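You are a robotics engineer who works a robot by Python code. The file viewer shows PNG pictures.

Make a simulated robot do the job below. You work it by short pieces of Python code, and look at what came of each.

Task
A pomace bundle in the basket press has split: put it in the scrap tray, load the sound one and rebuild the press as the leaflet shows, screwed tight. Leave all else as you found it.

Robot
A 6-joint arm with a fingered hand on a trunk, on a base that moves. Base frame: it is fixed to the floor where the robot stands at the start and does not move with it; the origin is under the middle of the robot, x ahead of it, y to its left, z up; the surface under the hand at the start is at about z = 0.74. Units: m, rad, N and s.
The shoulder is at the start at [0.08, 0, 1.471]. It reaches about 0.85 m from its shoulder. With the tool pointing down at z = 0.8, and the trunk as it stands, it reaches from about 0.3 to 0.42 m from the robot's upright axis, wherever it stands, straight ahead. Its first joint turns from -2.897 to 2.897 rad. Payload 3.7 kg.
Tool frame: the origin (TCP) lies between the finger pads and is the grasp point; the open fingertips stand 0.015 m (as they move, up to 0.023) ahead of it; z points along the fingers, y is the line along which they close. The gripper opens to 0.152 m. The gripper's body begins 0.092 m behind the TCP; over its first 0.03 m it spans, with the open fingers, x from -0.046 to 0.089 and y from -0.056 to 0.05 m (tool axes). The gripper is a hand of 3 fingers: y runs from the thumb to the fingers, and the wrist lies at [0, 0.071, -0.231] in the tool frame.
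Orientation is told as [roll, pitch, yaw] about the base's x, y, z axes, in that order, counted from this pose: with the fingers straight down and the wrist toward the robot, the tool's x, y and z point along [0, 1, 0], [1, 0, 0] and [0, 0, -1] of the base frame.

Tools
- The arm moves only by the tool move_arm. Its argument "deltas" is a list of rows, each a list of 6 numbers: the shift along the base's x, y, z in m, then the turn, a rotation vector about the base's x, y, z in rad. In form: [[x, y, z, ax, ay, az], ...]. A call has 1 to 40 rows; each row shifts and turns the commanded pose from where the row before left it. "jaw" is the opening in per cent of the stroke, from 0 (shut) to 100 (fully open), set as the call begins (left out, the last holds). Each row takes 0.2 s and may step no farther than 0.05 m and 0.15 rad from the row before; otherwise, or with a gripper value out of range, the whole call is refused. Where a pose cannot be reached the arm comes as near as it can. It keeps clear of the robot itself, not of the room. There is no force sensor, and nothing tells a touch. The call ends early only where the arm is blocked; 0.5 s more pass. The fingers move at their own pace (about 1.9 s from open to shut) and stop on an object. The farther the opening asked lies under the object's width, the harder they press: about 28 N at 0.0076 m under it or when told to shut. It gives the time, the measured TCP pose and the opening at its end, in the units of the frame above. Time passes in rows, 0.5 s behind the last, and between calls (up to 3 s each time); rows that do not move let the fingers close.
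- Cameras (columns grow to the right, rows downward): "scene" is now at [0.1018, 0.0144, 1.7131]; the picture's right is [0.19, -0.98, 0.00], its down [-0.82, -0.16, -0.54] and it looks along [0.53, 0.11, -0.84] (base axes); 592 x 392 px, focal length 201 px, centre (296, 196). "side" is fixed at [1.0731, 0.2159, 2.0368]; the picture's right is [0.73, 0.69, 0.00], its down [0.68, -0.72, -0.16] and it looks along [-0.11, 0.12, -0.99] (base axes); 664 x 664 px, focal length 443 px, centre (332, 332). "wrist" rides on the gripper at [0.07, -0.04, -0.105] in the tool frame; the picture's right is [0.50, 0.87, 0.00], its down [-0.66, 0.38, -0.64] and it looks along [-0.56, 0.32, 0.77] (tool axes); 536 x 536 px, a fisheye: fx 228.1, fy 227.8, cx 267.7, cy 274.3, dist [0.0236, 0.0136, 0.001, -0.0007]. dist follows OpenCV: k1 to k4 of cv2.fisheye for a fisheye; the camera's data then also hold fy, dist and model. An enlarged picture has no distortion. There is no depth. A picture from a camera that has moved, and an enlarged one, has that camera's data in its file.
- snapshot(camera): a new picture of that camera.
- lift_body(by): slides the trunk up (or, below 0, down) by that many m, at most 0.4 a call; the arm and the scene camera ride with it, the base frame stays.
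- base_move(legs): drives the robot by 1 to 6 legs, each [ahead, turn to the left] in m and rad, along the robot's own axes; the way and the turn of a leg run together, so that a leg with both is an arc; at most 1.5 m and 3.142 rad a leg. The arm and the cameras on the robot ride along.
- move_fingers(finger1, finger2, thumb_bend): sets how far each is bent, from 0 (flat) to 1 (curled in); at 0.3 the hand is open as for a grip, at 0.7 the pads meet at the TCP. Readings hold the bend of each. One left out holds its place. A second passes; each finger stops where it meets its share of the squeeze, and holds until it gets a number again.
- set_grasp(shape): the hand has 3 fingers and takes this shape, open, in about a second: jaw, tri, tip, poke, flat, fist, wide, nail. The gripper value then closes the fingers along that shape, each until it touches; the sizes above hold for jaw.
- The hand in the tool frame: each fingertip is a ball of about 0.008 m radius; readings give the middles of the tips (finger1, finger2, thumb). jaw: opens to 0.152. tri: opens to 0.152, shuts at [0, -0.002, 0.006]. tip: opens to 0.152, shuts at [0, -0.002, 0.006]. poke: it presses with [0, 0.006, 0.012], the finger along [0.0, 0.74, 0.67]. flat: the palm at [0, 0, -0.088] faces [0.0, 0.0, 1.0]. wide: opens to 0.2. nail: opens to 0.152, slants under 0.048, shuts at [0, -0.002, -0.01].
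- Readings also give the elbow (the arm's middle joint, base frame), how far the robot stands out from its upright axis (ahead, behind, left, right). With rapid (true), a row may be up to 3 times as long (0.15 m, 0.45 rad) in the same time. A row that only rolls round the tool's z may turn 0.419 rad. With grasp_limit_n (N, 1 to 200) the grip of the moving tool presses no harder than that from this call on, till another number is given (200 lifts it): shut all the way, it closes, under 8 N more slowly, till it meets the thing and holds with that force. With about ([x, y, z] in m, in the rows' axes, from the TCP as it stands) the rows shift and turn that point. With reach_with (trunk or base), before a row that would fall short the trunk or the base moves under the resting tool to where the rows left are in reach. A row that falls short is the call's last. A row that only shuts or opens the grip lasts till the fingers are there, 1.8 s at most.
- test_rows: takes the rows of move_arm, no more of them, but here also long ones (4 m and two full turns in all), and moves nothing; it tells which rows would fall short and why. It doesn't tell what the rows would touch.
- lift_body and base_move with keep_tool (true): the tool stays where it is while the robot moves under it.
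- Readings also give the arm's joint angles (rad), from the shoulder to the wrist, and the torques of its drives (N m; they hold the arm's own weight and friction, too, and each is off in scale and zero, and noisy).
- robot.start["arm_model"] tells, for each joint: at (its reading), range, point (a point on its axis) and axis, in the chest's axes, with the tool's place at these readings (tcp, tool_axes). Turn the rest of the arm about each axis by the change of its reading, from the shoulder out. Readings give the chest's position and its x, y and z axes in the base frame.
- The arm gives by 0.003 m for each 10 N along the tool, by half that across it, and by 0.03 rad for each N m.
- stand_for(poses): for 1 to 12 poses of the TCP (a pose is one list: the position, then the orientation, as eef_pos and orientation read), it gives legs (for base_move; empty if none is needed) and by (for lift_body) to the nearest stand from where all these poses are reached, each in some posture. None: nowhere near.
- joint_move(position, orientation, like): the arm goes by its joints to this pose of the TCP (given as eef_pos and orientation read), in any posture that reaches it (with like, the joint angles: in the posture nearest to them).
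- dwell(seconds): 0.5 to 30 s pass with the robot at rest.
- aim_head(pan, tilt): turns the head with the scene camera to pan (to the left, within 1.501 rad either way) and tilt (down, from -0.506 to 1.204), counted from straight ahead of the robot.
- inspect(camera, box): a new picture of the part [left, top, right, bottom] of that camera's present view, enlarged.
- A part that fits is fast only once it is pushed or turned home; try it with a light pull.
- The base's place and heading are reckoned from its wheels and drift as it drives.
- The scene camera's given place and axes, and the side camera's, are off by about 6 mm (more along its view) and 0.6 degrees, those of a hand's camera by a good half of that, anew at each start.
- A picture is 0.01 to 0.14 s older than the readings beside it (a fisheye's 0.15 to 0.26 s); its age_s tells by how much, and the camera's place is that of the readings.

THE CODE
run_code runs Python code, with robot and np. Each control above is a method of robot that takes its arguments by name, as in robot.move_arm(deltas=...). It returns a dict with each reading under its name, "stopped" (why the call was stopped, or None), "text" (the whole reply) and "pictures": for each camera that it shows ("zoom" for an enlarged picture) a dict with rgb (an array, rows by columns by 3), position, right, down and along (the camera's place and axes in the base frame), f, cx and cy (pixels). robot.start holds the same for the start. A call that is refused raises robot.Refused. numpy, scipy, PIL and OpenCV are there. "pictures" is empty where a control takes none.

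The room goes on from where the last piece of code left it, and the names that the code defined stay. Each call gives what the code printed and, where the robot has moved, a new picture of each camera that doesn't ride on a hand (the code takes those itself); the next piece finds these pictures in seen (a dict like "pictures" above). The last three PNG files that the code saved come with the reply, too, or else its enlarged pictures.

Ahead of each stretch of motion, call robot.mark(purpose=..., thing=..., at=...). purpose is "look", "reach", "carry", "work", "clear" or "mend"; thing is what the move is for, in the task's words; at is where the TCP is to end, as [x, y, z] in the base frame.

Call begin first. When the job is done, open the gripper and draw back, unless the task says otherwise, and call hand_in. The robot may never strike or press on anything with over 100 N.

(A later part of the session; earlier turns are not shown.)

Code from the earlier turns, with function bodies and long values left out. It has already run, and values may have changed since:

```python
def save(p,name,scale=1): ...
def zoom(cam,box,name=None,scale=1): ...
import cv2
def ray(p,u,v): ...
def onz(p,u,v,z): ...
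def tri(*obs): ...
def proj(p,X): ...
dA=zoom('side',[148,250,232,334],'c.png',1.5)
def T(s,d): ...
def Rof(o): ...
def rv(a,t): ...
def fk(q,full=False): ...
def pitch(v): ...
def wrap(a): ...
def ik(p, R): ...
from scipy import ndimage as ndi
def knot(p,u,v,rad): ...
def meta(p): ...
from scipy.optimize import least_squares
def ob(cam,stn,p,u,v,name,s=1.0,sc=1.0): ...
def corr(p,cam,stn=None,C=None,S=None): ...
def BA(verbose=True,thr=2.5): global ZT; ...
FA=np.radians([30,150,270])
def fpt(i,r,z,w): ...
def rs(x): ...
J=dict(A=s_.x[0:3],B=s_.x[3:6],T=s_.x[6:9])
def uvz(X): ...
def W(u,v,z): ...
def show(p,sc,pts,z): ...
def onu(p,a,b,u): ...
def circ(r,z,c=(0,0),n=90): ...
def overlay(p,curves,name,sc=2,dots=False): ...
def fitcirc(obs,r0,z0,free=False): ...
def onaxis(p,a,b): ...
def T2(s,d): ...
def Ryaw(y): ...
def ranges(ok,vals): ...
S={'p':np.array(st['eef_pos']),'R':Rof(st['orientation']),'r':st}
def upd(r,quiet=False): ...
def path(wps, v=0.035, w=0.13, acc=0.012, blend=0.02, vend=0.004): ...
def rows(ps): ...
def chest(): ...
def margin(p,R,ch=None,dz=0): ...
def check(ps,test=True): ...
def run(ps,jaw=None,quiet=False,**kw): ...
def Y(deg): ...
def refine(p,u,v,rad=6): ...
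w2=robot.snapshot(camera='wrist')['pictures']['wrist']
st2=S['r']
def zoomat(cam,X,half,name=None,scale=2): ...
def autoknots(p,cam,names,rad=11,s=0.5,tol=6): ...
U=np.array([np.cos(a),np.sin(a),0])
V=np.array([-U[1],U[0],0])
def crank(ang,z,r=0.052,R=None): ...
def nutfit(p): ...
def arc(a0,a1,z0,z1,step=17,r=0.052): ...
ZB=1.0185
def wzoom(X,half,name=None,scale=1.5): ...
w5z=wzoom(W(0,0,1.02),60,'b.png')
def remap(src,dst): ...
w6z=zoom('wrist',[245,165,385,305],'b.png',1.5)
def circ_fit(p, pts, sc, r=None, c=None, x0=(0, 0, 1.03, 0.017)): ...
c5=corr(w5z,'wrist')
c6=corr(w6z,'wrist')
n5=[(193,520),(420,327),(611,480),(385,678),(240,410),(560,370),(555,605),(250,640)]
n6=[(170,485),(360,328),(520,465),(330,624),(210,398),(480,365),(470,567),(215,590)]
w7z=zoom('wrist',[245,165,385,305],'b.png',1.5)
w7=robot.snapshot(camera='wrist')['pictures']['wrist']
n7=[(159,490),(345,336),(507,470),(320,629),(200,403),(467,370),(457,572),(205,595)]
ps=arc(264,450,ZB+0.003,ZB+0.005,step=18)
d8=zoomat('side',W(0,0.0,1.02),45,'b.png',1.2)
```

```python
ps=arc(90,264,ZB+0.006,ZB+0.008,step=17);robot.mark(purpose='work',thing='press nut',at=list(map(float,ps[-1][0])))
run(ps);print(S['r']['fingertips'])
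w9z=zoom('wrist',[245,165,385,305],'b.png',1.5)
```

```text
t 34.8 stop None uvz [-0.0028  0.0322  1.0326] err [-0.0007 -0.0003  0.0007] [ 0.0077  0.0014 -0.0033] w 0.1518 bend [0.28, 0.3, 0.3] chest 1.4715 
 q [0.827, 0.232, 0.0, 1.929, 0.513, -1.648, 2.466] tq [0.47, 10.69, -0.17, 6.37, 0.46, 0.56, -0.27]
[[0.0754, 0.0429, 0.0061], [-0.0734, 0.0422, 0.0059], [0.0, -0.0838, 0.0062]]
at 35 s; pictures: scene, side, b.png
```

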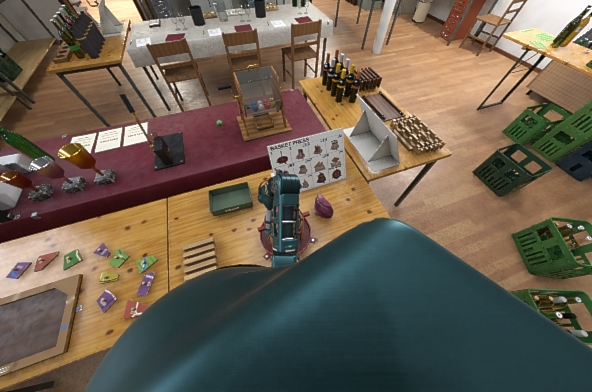

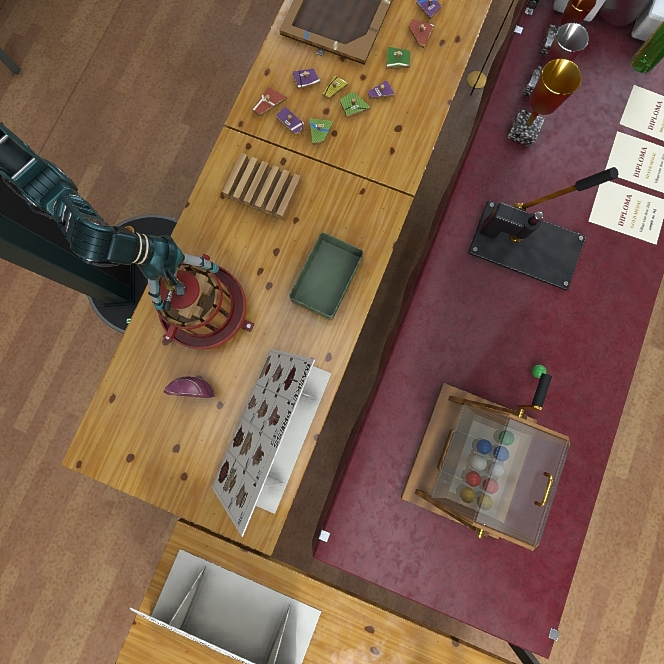

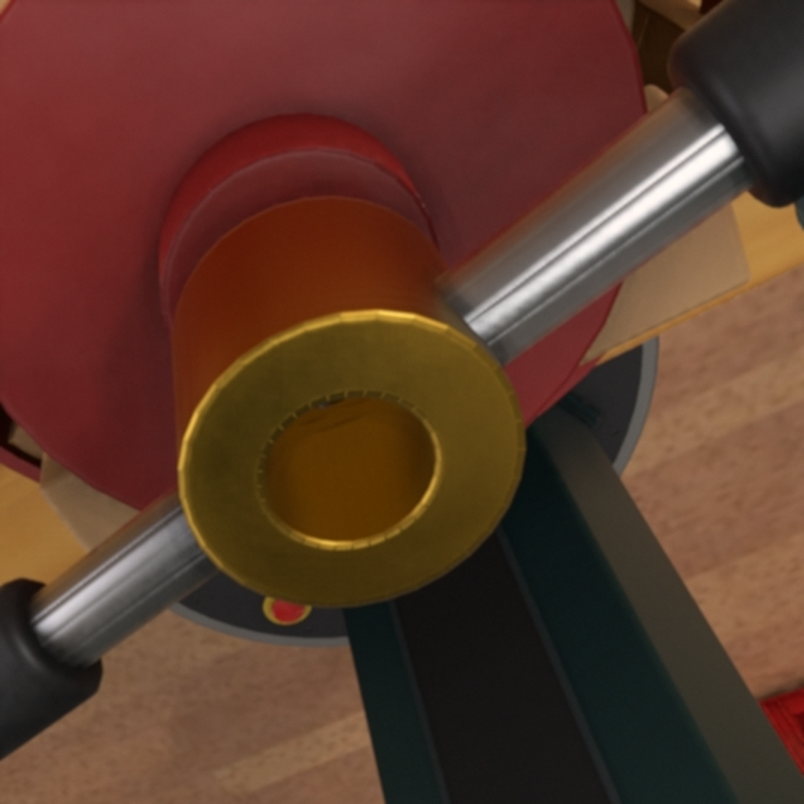

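```python
def nuttop(p,cam='wrist'):
    im=cv2.GaussianBlur(p['rgb'],(0,0),0.8).astype(float);R_,G_,B_=im[...,0],im[...,1],im[...,2]
    m=(G_>0.66*R_)&(B_<0.42*G_)&(R_>45)
    m=ndi.binary_opening(m,iterations=2);lab,n=ndi.label(m);k=np.argmax(np.bincount(lab.ravel())[1:])+1;m=(lab==k).astype(np.uint8)
    c=max(cv2.findContours(m,cv2.RETR_EXTERNAL,cv2.CHAIN_APPROX_NONE)[0],key=len)[::12,0]+0.5
    return circ_fit(corr(p,cam),c,1,c=(0,0)),circ_fit(corr(p,cam),c,1,r=0.0172)
for p in (w5z,w6z,w7z,w9z): print(nuttop(p))
print('bottom9',circ_fit(corr(w9z,'wrist'),[(330,197),(240,226),(415,224),(185,285)],1.5,r=0.0172,x0=(0,0,1.01,.017)))
print('bottom7',circ_fit(corr(w7z,'wrist'),[(315,215),(222,244),(400,242),(168,303)],1.5,r=0.0172,x0=(0,0,1.01,.017)))
```

```text
(array([0.    , 0.    , 1.0309, 0.017 ]), array([-0.0007,  0.0003,  1.0299,  0.0172]))
(array([-0.    , -0.0001,  1.0352,  0.017 ]), array([-0.001 , -0.0001,  1.0338,  0.0172]))
(array([0.    , 0.    , 1.0398, 0.0169]), array([-0.0009,  0.0004,  1.0383,  0.0172]))
(array([0.0001, 0.0002, 1.0443, 0.0169]), array([-0.0006,  0.0015,  1.0429,  0.0172]))
bottom9 [0.0013 0.0012 1.0177 0.0172]
bottom7 [ 0.0014 -0.0002  1.0136  0.0172]
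at 35 s; pictures: none, as the robot has not moved
```

```python
c9=corr(w9z,'wrist');a=uvz(onz(c9,62/1.5,628/1.5,1.035));b=uvz(onz(c9,715/1.5,143/1.5,1.035));ang=np.degrees(np.arctan2(*(b-a)[1::-1]));print(a,b,ang)
YN=ang-90
ps=path([(W(0,0,1.044),Y(YN))],v=0.015,w=0.08);check(ps,False)
robot.mark(purpose='reach',thing='press nut',at=list(map(float,ps[-1][0])))
run(ps,jaw=48);print(S['r']['fingertips'])
w10=robot.snapshot(camera='wrist')['pictures']['wrist'];save(w10,'a.png',2)
w10z=zoom('wrist',[188,180,348,340],'b.png',1.5)
```

```text
[-0.0077  0.0421  1.035 ] [ 0.0088 -0.0399  1.035 ] -78.65906089658634
5 rows; margins [0.38 0.39 0.4  0.37 0.34]
t 36.3 stop None uvz [ 0.0005 -0.0005  1.0446] err [ 0.0007 -0.0003  0.0006] [ 0.0119  0.0018 -0.0015] w 0.0818 bend [0.5, 0.49, 0.48] chest 1.4715 
 q [0.871, 0.251, 0.0, 1.95, 0.387, -1.595, 2.663] tq [0.38, 11.65, -0.33, 5.48, 0.21, 0.4, -0.22]
[[0.0393, 0.0227, 0.0057], [-0.0409, 0.0245, 0.0074], [0.0, -0.0508, 0.0058]]
at 36 s; pictures: scene, side, a.png, b.png
```

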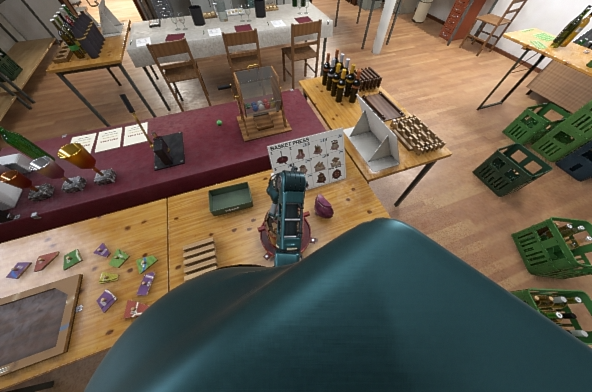

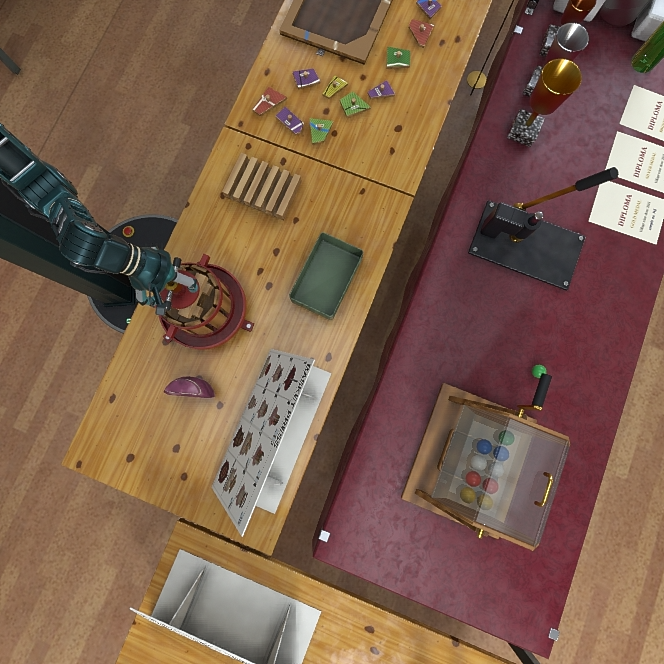

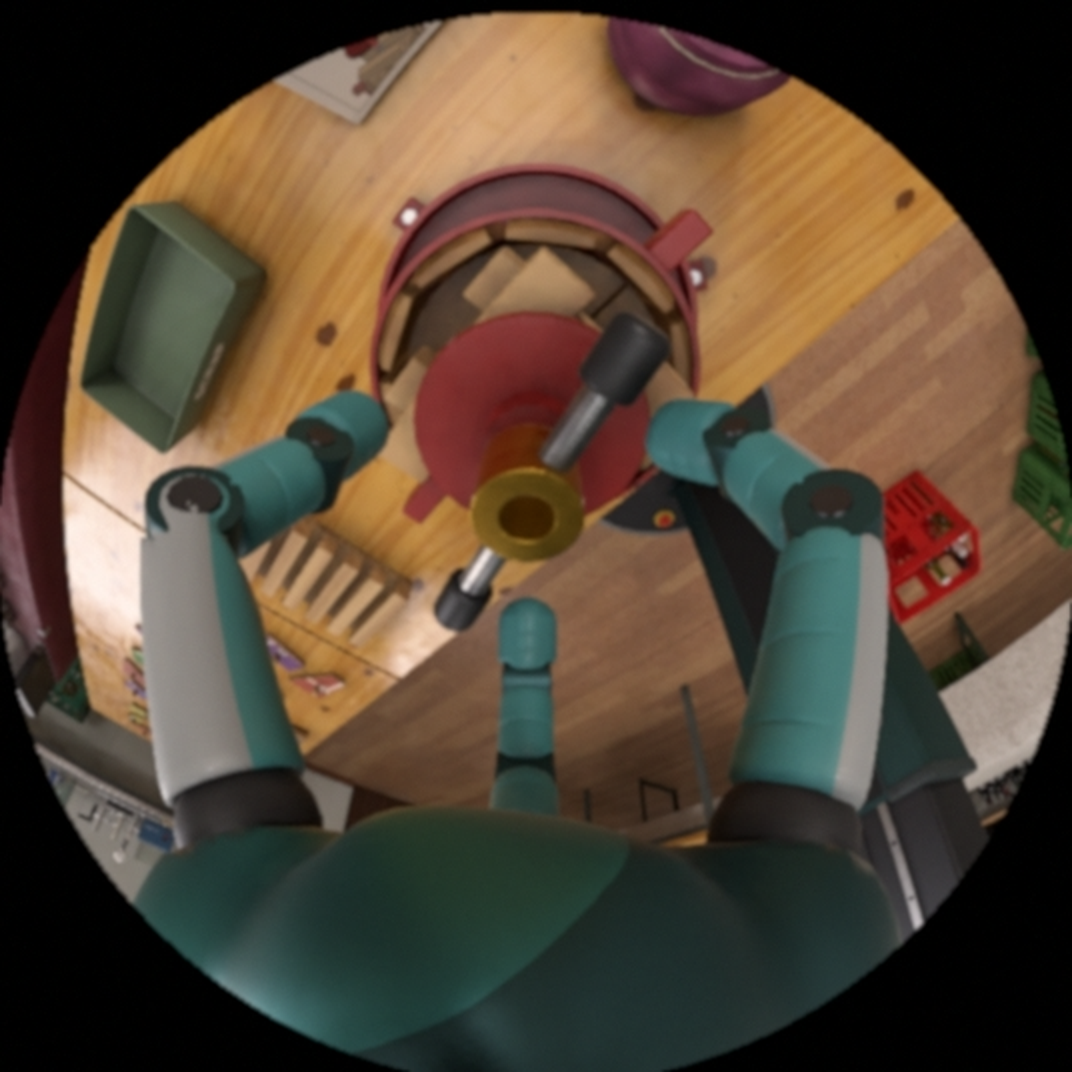

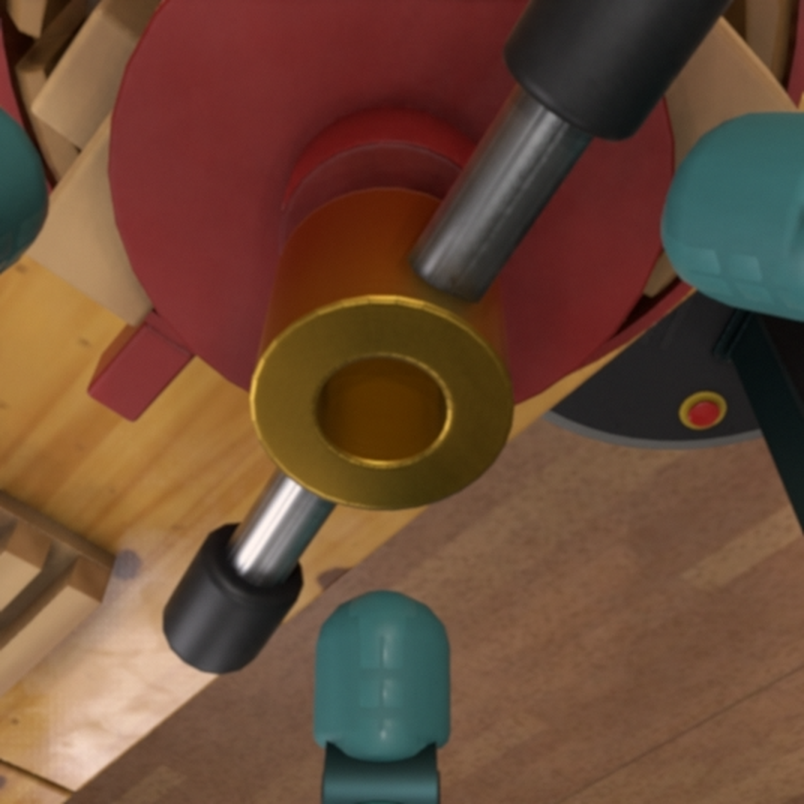

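```python
def capfit(p,sc,caps,rd=None):
    rd=S['r'] if rd is None else rd
    c=corr(p,'wrist');pm=np.array(rd['eef_pos']);Rm=Rof(rd['orientation']);out=[]
    for i,j,uv in caps:
        o,d=ray(c,uv[0]/sc,uv[1]/sc);o=Rm.T@(o-pm);d=Rm.T@d;s=-1 if i==0 else 1
        n=np.array([-np.sin(FA[i]),np.cos(FA[i]),0]);t=(s*J[j][2]-o@n)/(d@n);X=o+t*d
        out.append((i,j,round(float(X@[np.cos(FA[i]),np.sin(FA[i]),0]),4),round(float(X[2]),4)))
    return out
print(capfit(w10,2,[(2,'A',(194,494)),(2,'B',(319,436)),(0,'A',(830,499)),(0,'B',(735,429))]))
print(capfit(w2,2,[(2,'A',(193,493)),(2,'B',(229,398)),(0,'A',(860,499)),(0,'B',(820,398))],st2))
print(nuttop(w10z))
run(path([(W(0,0,1.0385),Y(YN))],v=0.01))
def hold(n=1): return [(S['p'],S['R'])]*n
robot.mark(purpose='work',thing='press nut',at=list(map(float,S['p'])))
run(hold(1),jaw=0,grasp_limit_n=18);print(S['r']['fingertips'])
w11=robot.snapshot(camera='wrist')['pictures']['wrist'];save(w11,'a.png',2);st11=S['r']
w11z=zoom('wrist',[188,180,348,340],'b.png',1.5)
```

```text
[(2, 'A', 0.0698, -0.0551), (2, 'B', 0.0587, -0.0223), (0, 'A', 0.0663, -0.0528), (0, 'B', 0.0606, -0.0192)]
[(2, 'A', 0.0707, -0.0545), (2, 'B', 0.0827, -0.0228), (0, 'A', 0.0701, -0.0551), (0, 'B', 0.0813, -0.0207)]
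(array([-0.0001, -0.0001,  1.0442,  0.0169]), array([-0.0014,  0.0008,  1.0422,  0.0172]))
t 37.1 stop None uvz [-0.0008  0.0009  1.0391] err [-0.0011  0.0005  0.0006] [0.01   0.003  0.0014] w 0.0713 bend [0.51, 0.51, 0.51] chest 1.4715 
 q [0.871, 0.246, 0.0, 1.936, 0.387, -1.58, 2.656] tq [0.67, 10.83, 0.05, 6.7, 0.28, 0.48, -0.1]
t 39.2 stop None uvz [-0.0006 -0.0001  1.0398] err [-0.0005 -0.0003  0.0013] [0.01   0.003  0.0024] w 0.0319 bend [0.6, 0.61, 0.62] chest 1.4711 
 q [0.871, 0.246, 0.0, 1.936, 0.389, -1.583, 2.656] tq [0.84, 11.52, -0.24, 6.57, 0.23, 1.0, -0.3]
[[0.0241, 0.0138, 0.006], [-0.0212, 0.012, 0.008], [-0.0002, -0.0236, 0.0063]]
at 39 s; pictures: scene, side, a.png, b.png
```

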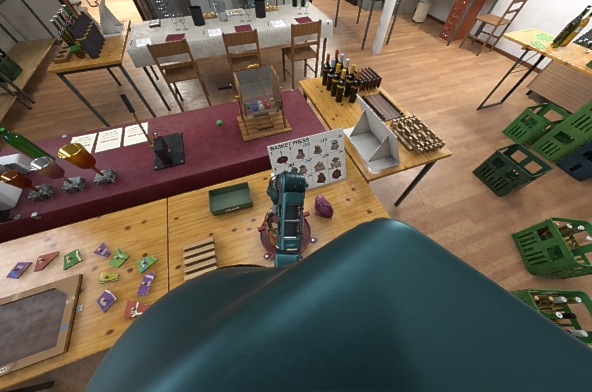

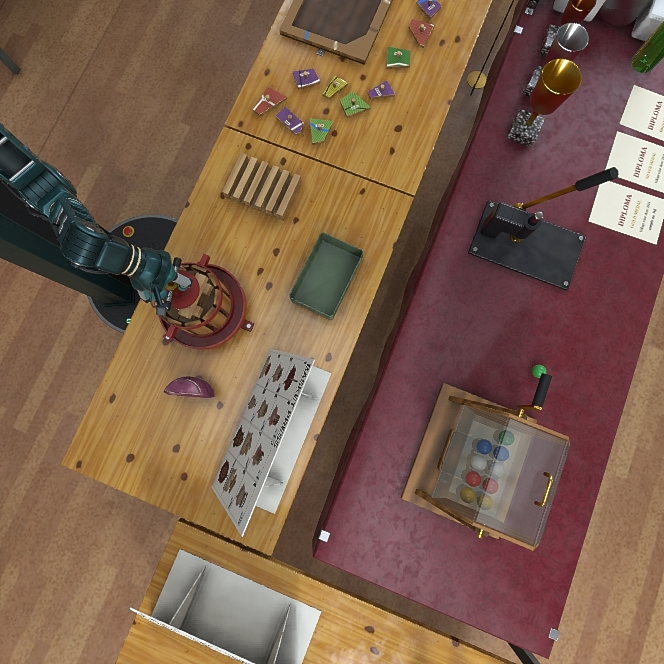

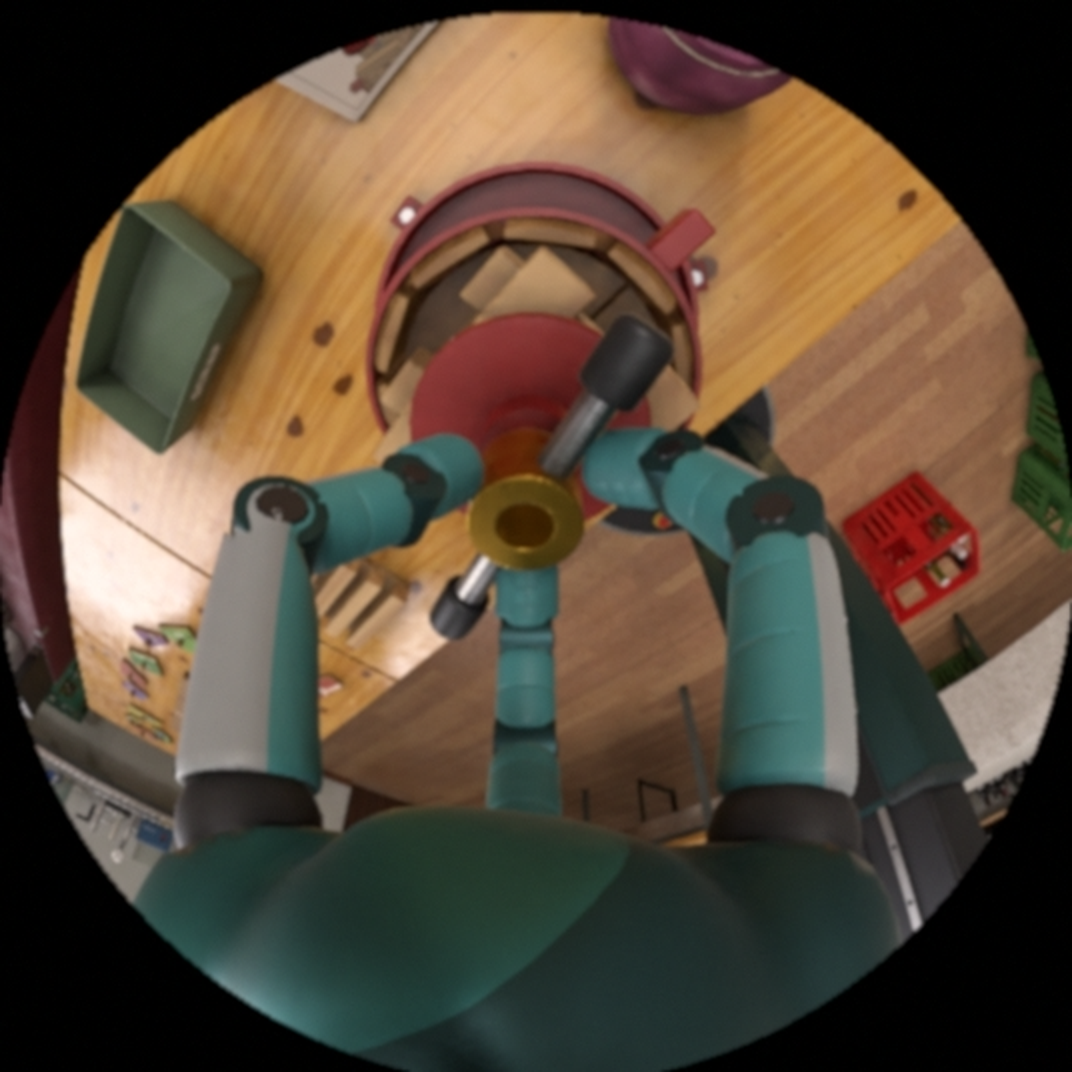

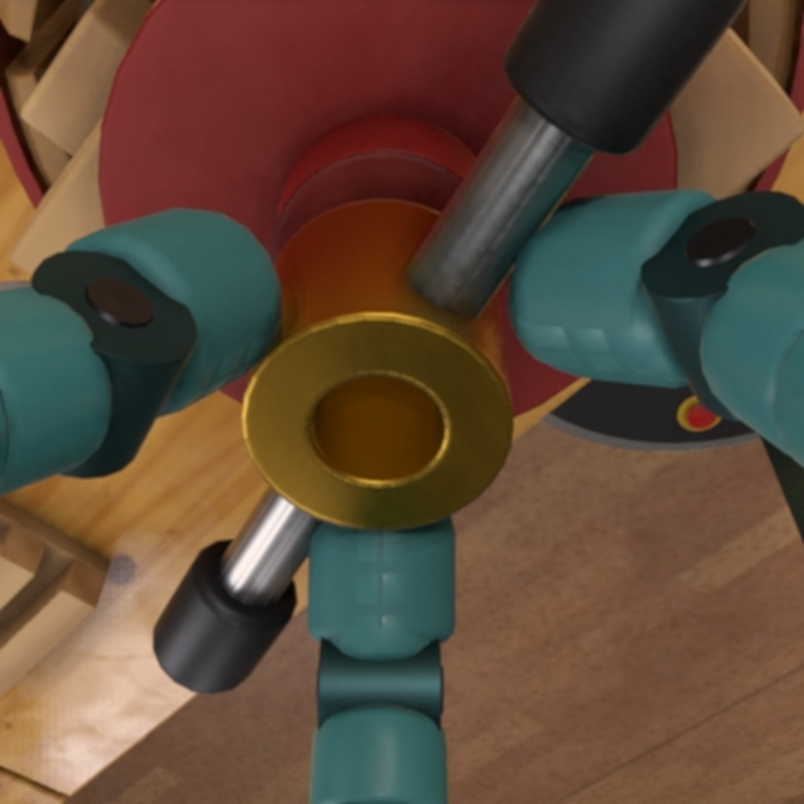

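```python
print(capfit(w11,2,[(2,'A',(281,505)),(2,'B',(417,474)),(0,'A',(773,508)),(0,'B',(676,447))]))
print([(y,round(margin(W(0,0,1.043),Y(y))[1],2)) for y in range(-190,-110,5)])
ps=path([(W(0,0,1.043),Y(-128))],v=0.03,w=0.14);check(ps,False)
robot.mark(purpose='work',thing='press nut',at=list(map(float,ps[-1][0])))
run(ps);print(S['r']['fingertips'])
w12z=zoom('wrist',[188,180,348,340],'b.png',1.5);print(nuttop(w11z),nuttop(w12z))
d12=zoomat('side',W(0,0.0,1.02),45,'a.png',1.2)
```

```text
[(2, 'A', 0.0554, -0.0472), (2, 'B', 0.0344, -0.0183), (0, 'A', 0.0572, -0.048), (0, 'B', 0.0468, -0.015)]
[(-190, np.float64(-0.01)), (-185, np.float64(0.08)), (-180, np.float64(0.16)), (-175, np.float64(0.24)), (-170, np.float64(0.32)), (-165, np.float64(0.4)), (-160, np.float64(0.37)), (-155, np.float64(0.34)), (-150, np.float64(0.3)), (-145, np.float64(0.26)), (-140, np.float64(0.22)), (-135, np.float64(0.18)), (-130, np.float64(0.14)), (-125, np.float64(0.1)), (-120, np.float64(0.05)), (-115, np.float64(0.01))]
7 rows; margins [0.4  0.38 0.32 0.26 0.2  0.15 0.12]
t 41.1 stop None uvz [-0.0017  0.0004  1.0399] err [-0.0017 -0.0002 -0.0031] [ 0.0073  0.0072 -0.0052] w 0.0301 bend [0.64, 0.63, 0.62] chest 1.4704 
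 q [0.941, 0.351, 0.0, 1.775, 0.735, -1.883, 2.08] tq [1.87, 17.18, -0.15, 9.05, 0.07, 0.68, -0.56]
[[0.0173, 0.0106, 0.0042], [-0.0186, 0.0096, 0.007], [0.0004, -0.0213, 0.0058]]
(array([-0.0001, -0.0001,  1.0434,  0.0168]), array([-0.0018,  0.0007,  1.0412,  0.0172])) (array([0.    , 0.0001, 1.0417, 0.0168]), array([-0.0014,  0.0011,  1.0396,  0.0172]))
at 41 s; pictures: scene, side, b.png, a.png
```

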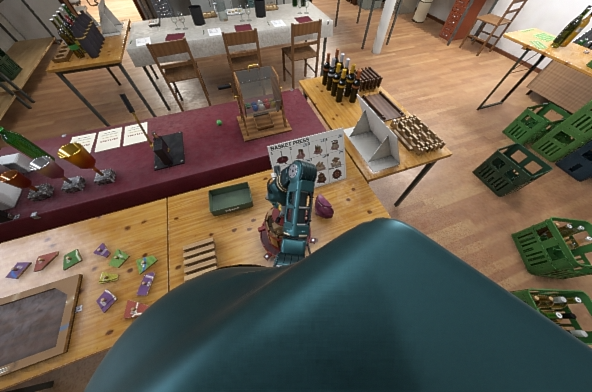

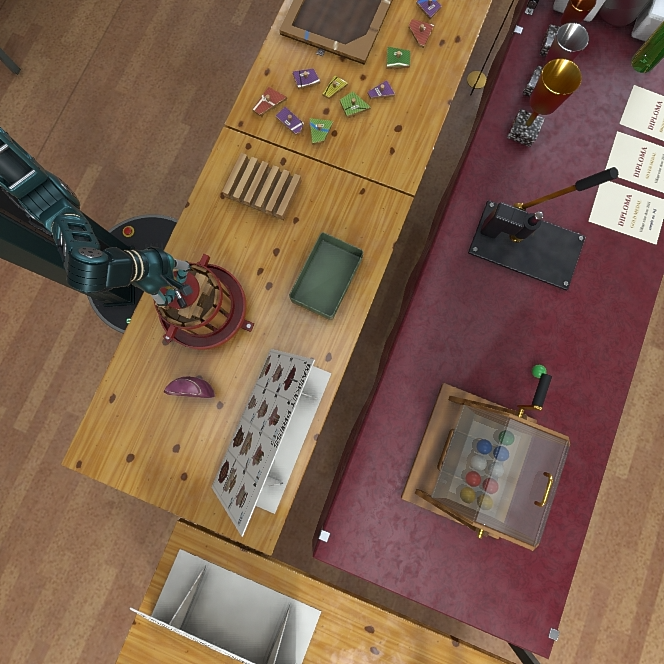

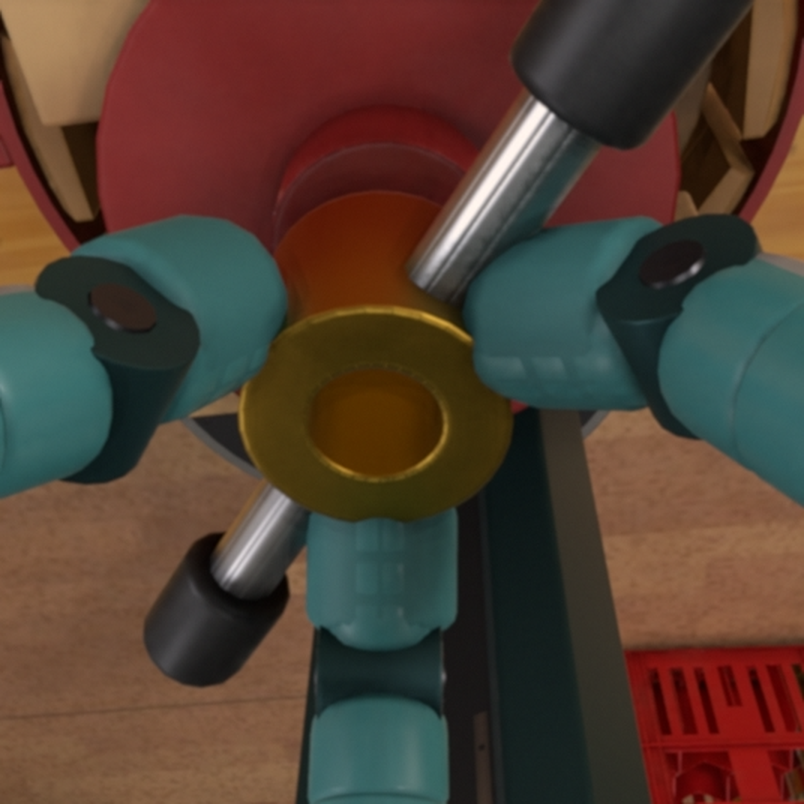

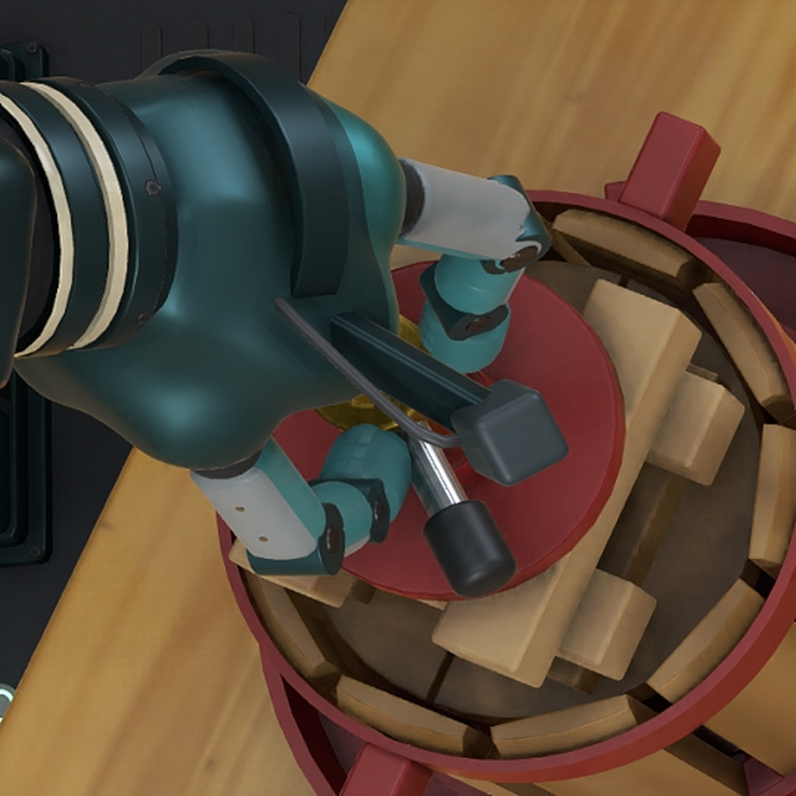

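```python
def stroke(zg,y0=-186,y1=-126,pull=0.004):
    ycur=np.degrees(np.arctan2(S['R'][:,1]@V,S['R'][:,1]@U))
    run([(W(0,0,zg),S['R'])]+hold(0),jaw=40,quiet=True)
    run(path([(W(0,0,zg+0.023),Y(ycur-6)),(W(0,0,zg+0.023),Y(y0+6)),(W(0,0,zg),Y(y0))],v=0.03,w=0.14,blend=0.008),quiet=True)
    run(hold(1),jaw=0,grasp_limit_n=18);print(S['r']['fingertips'])
    run(path([(W(0,0,zg+pull),Y(y1))],v=0.03,w=0.14));print(S['r']['fingertips'])
robot.mark(purpose='work',thing='press nut',at=list(map(float,W(0,0,1.043))))
stroke(1.039)
w13z=zoom('wrist',[188,180,348,340],'b.png',1.5);print(nuttop(w13z))
d13=zoomat('side',W(0,0.0,1.02),45,'a.png',1.2)
```

```text
t 46.3 stop None uvz [-0.0006  0.0024  1.0387] err [-0.0015  0.002  -0.0003] [ 0.0102 -0.0064  0.0031] w 0.0287 bend [0.62, 0.62, 0.63] chest 1.4707 
 q [0.813, 0.216, 0.0, 1.979, 0.171, -1.506, 2.939] tq [1.52, 10.6, -0.13, 6.47, -0.79, 0.51, -0.42]
[[0.02, 0.0114, 0.0062], [-0.0193, 0.0124, 0.0068], [0.0003, -0.021, 0.0069]]
t 48.6 stop None uvz [0.     0.0032 1.0402] err [-0.0012  0.003  -0.0028] [ 0.0073  0.0085 -0.0071] w 0.0281 bend [0.63, 0.62, 0.63] chest 1.4708 
 q [0.937, 0.361, 0.0, 1.758, 0.744, -1.897, 2.058] tq [2.95, 16.54, 0.02, 7.83, -0.83, 0.23, -0.52]
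[[0.0192, 0.011, 0.005], [-0.0205, 0.0109, 0.0062], [0.0002, -0.0186, 0.0059]]
(array([0.    , 0.0001, 1.0424, 0.0168]), array([-0.0013,  0.0008,  1.0406,  0.0172]))
at 49 s; pictures: scene, side, b.png, a.png
```

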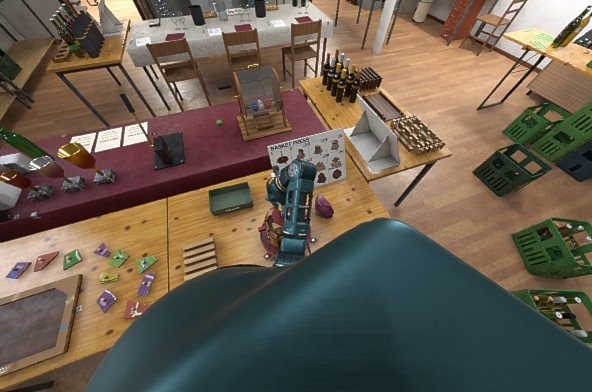

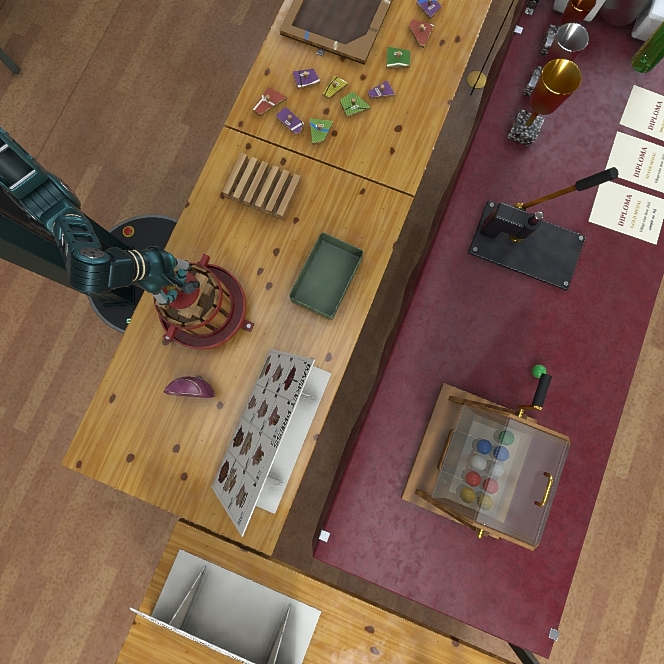

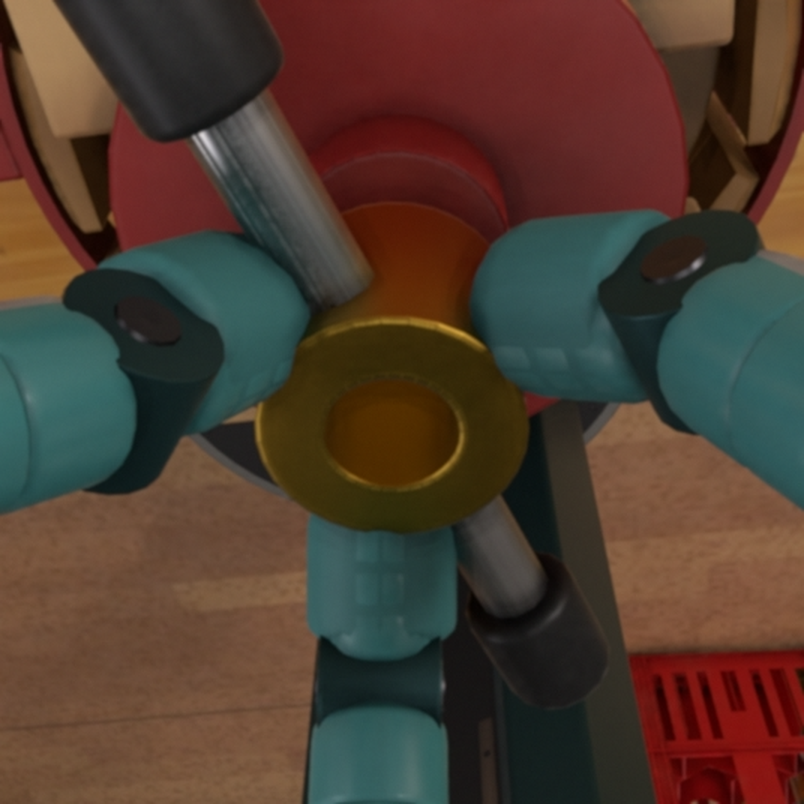

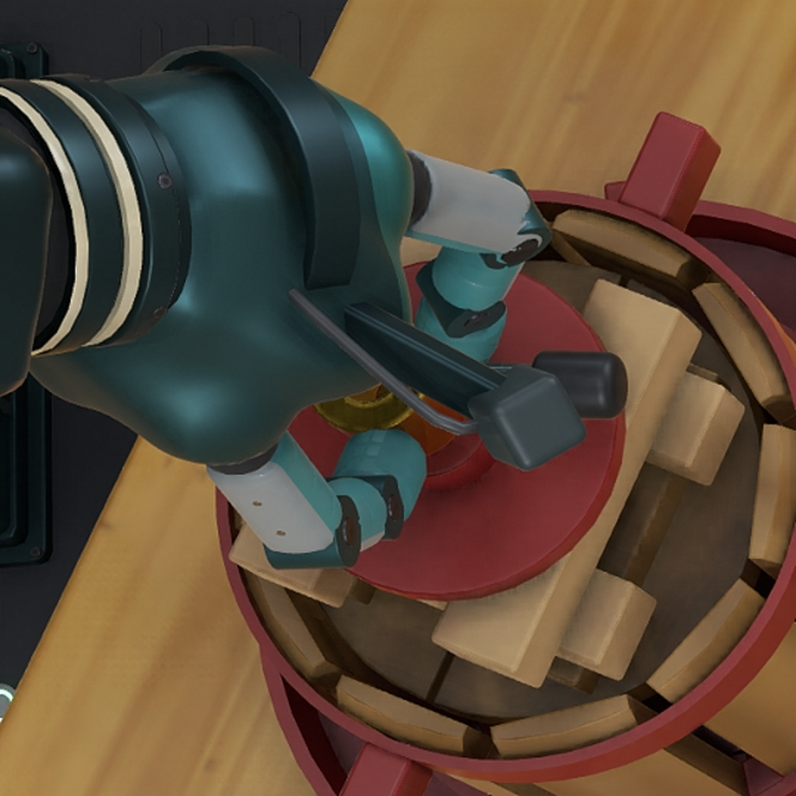

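```python
stroke(1.040)
w14z=zoom('wrist',[188,180,348,340],'b.png',1.2);print(nuttop(w14z))
```

```text
t 55.0 stop None uvz [-0.0017 -0.0024  1.0396] err [-0.0007 -0.0029 -0.0004] [0.     0.     0.0001] w 0.0309 bend [0.64, 0.61, 0.63] chest 1.4704 
 q [0.812, 0.222, 0.0, 1.974, 0.164, -1.515, 2.937] tq [0.39, 13.31, -0.22, 7.83, 0.67, 1.07, -0.01]
[[0.0179, 0.0097, 0.0047], [-0.0217, 0.0127, 0.0052], [-0.0003, -0.0201, 0.0054]]
t 57.5 stop None uvz [ 0.0015 -0.0014  1.0411] err [ 0.0019 -0.0007 -0.0029] [ 0.0017  0.0068 -0.0031] w 0.0309 bend [0.64, 0.62, 0.62] chest 1.4708 
 q [0.937, 0.365, 0.0, 1.761, 0.74, -1.902, 2.056] tq [0.85, 19.56, -0.38, 10.52, 1.7, 0.74, -0.19]
[[0.0166, 0.0103, 0.0052], [-0.0218, 0.0116, 0.005], [0.0003, -0.0213, 0.0053]]
(array([0.    , 0.0002, 1.0428, 0.0168]), array([-0.0016,  0.0016,  1.0405,  0.0172]))
at 57 s; pictures: scene, side, b.png
```

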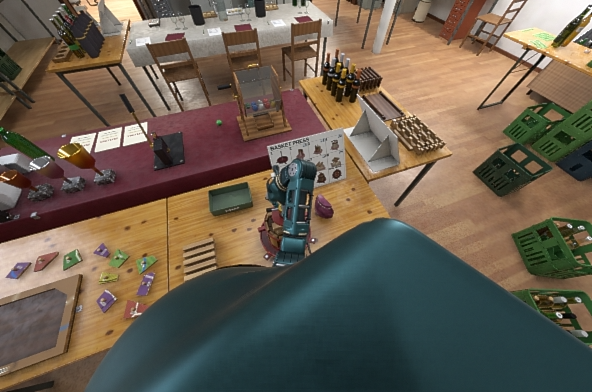

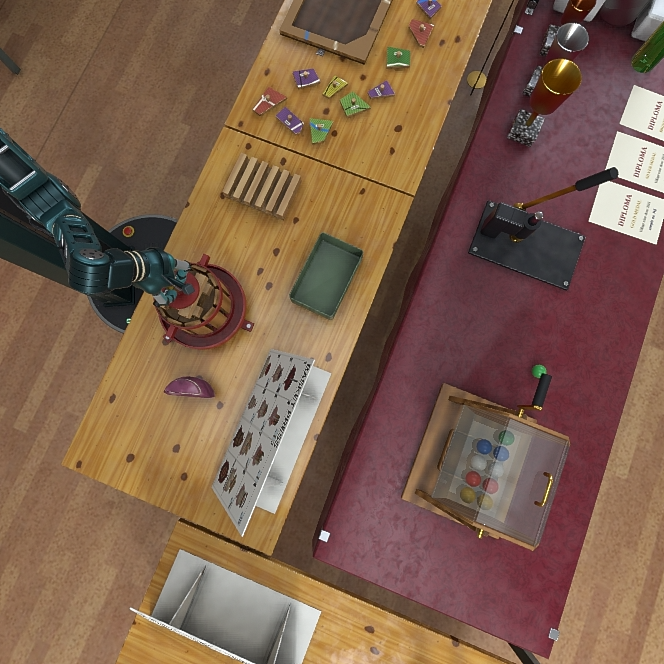

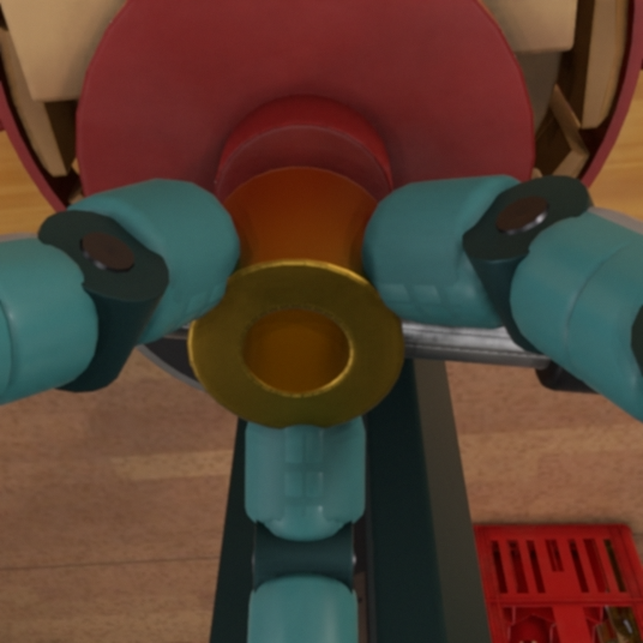

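```python
stroke(1.0405,pull=0.0035)
w15z=zoom('wrist',[188,180,348,340],'b.png',1.2);print(nuttop(w15z))
```

```text
t 63.7 stop None uvz [-0.0011 -0.0006  1.0431] err [-0.0008 -0.001   0.0026] [ 0.0037 -0.0021 -0.0059] w 0.0311 bend [0.61, 0.61, 0.62] chest 1.4717 
 q [0.808, 0.223, 0.0, 1.984, 0.155, -1.522, 2.948] tq [0.48, 10.96, -0.24, 6.32, 0.66, 0.85, -0.06]
[[0.0212, 0.012, 0.007], [-0.0219, 0.0127, 0.0061], [-0.0004, -0.024, 0.0061]]
t 66.2 stop None uvz [ 0.0013 -0.0011  1.0445] err [ 0.0016 -0.0005  0.0005] [0.0029 0.0034 0.0019] w 0.0278 bend [0.65, 0.62, 0.62] chest 1.4712 
 q [0.937, 0.367, 0.0, 1.765, 0.742, -1.906, 2.054] tq [0.4, 14.57, -0.27, 6.6, 0.82, 0.37, -0.17]
[[0.016, 0.0096, 0.0064], [-0.02, 0.0116, 0.0044], [0.0003, -0.0215, 0.0054]]
(array([0.    , 0.0001, 1.0444, 0.0167]), array([-0.0016,  0.0012,  1.042 ,  0.0172]))
at 66 s; pictures: scene, side, b.png
```

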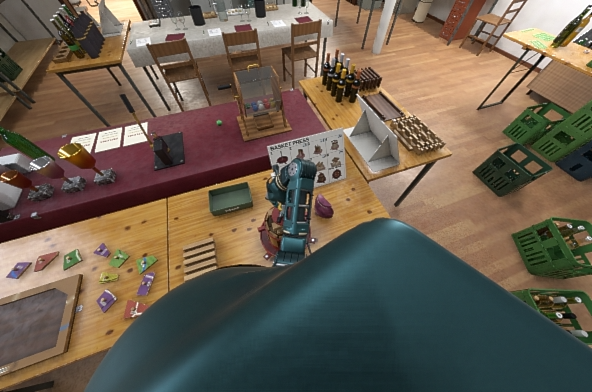

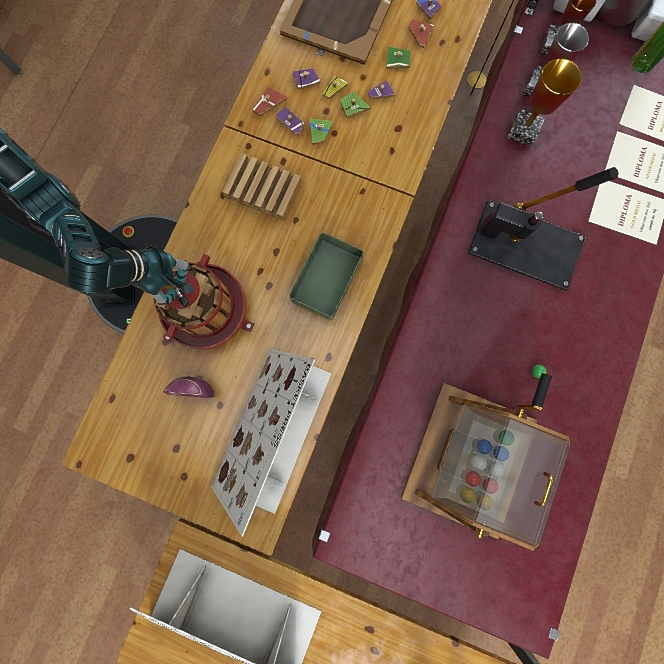

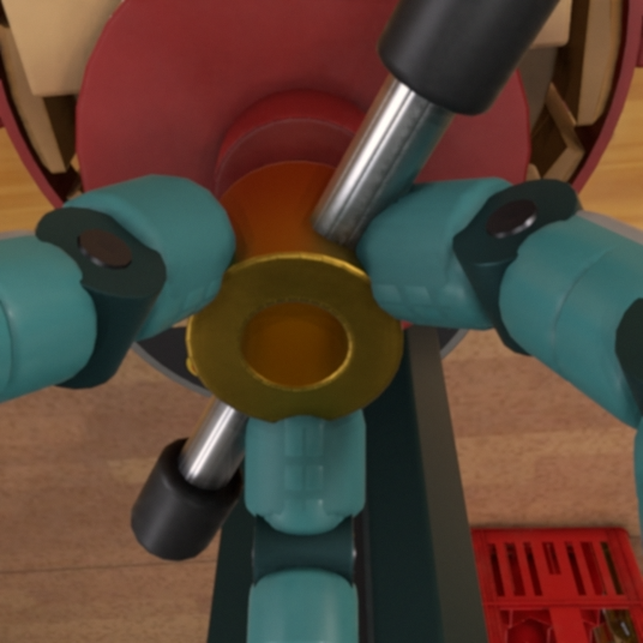

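```python
run([(W(0,0,1.046),S['R']),(W(0,0,1.048),S['R'])]);print(S['r']['fingertips'])
w16z=zoom('wrist',[188,180,348,340],'b.png',1.2);print(nuttop(w16z))
```

```text
t 66.9 stop None uvz [ 0.0002 -0.0004  1.0466] err [ 0.0003 -0.0003 -0.0014] [ 0.0024  0.0014 -0.0021] w 0.0278 bend [0.65, 0.63, 0.62] chest 1.4712 
 q [0.937, 0.374, 0.0, 1.772, 0.744, -1.913, 2.063] tq [1.07, 13.82, -0.38, 6.6, 0.87, 0.21, -0.15]
[[0.016, 0.0096, 0.0064], [-0.02, 0.0116, 0.0044], [0.0003, -0.0215, 0.0054]]
(array([0.    , 0.0002, 1.0484, 0.0168]), array([-0.0012,  0.0013,  1.0465,  0.0172]))
at 67 s; pictures: scene, side, b.png
```

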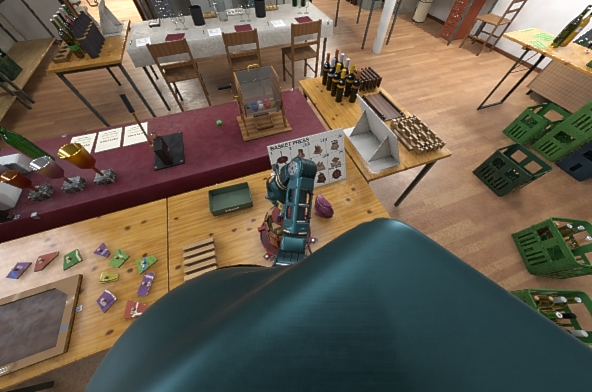

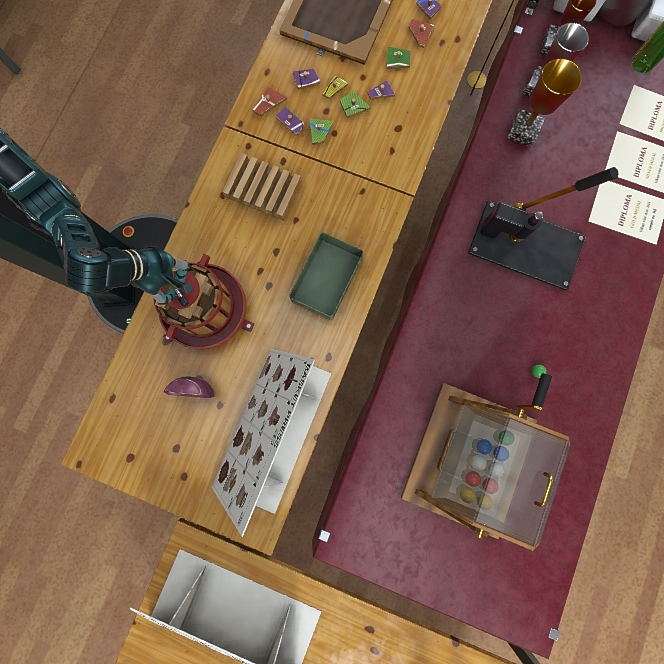

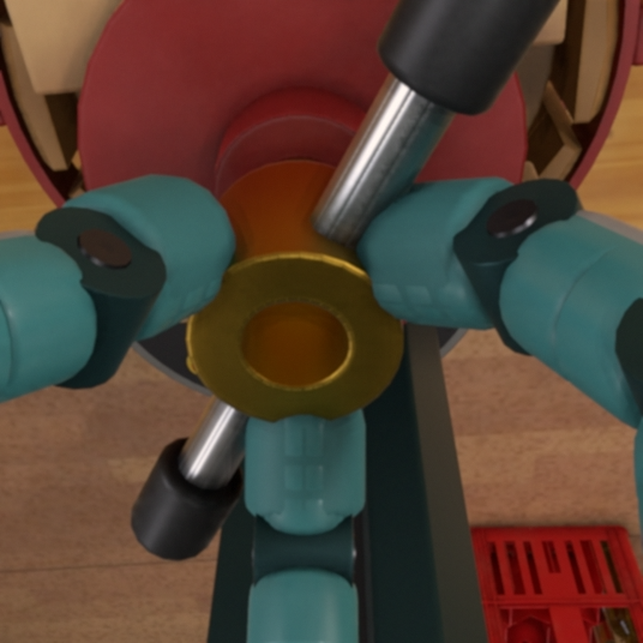

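```python
NUT_FREE=dict(p=S['pm'].copy(),R=S['Rm'].copy(),tips=S['r']['fingertips'])
ZT=0.742
NP=(-0.125,-0.195)
robot.mark(purpose='carry',thing='press nut',at=list(map(float,W(*NP,0.772))))
ps=path([(W(0,0,1.064),Y(-128),0.008),(W(-0.04,-0.06,1.064),Y(-150)),(W(-0.115,-0.18,0.99),Y(-190)),(W(*NP,0.90),Y(-195)),(W(*NP,0.787),Y(-195))],blend=0.008,v=0.04,w=0.14);check(ps)
```

```text
18 rows; margins [0.08 0.07 0.08 0.09 0.12 0.14 0.21 0.28 0.35 0.43 0.51 0.59 0.64 0.7  0.79 0.89 0.88 0.81]
every row is in reach
fingertips at the last pose, as now bent (base frame): [[0.567, -0.087, 0.782], [0.56, -0.052, 0.783], [0.595, -0.068, 0.782]]
at 67 s; pictures: scene, side
```

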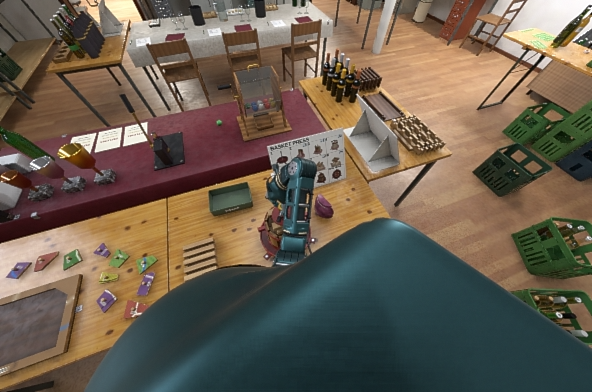

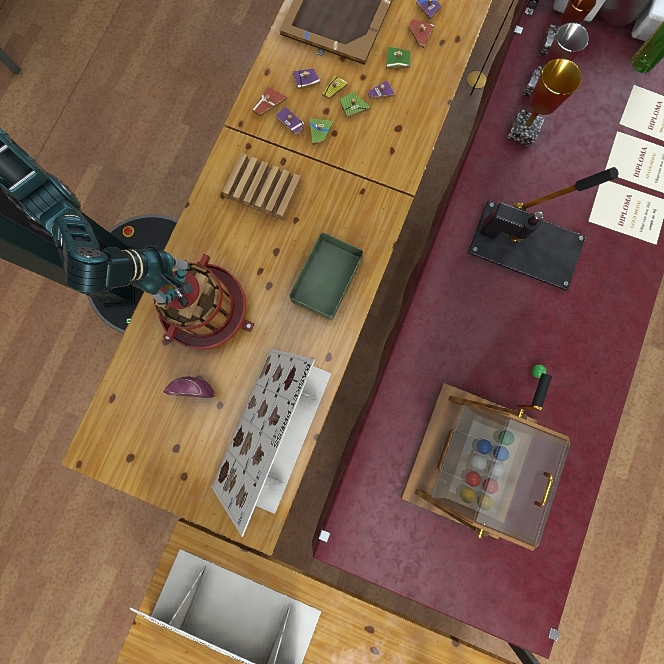

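```python
run(ps);print(S['r']['fingertips'])
w17=robot.snapshot(camera='wrist')['pictures']['wrist'];save(w17,'a.png',1.5)
d17=zoomat('side',W(-0.06,-0.1,0.88),75,'b.png',1.5)
w17z=zoom('wrist',[188,180,348,340]);x=nuttop(w17z)[1];print(x,uvz(S['pm']))
```

```text
t 71.0 stop None uvz [-0.1247 -0.1945  0.7864] err [ 0.0001  0.0006 -0.0006] [ 0.0033 -0.0026 -0.0038] w 0.0279 bend [0.65, 0.63, 0.62] chest 1.4712 
 q [1.447, 0.302, 0.0, 0.852, 0.709, -0.723, 1.977] tq [1.41, 12.93, 0.12, 6.84, 0.75, 0.27, -0.18]
[[0.016, 0.0096, 0.0064], [-0.02, 0.0116, 0.0044], [0.0003, -0.0215, 0.0054]]
[-0.1038 -0.2555  0.8958  0.0172] [-0.1247 -0.1945  0.7864]
at 71 s; pictures: scene, side, a.png, b.png
```

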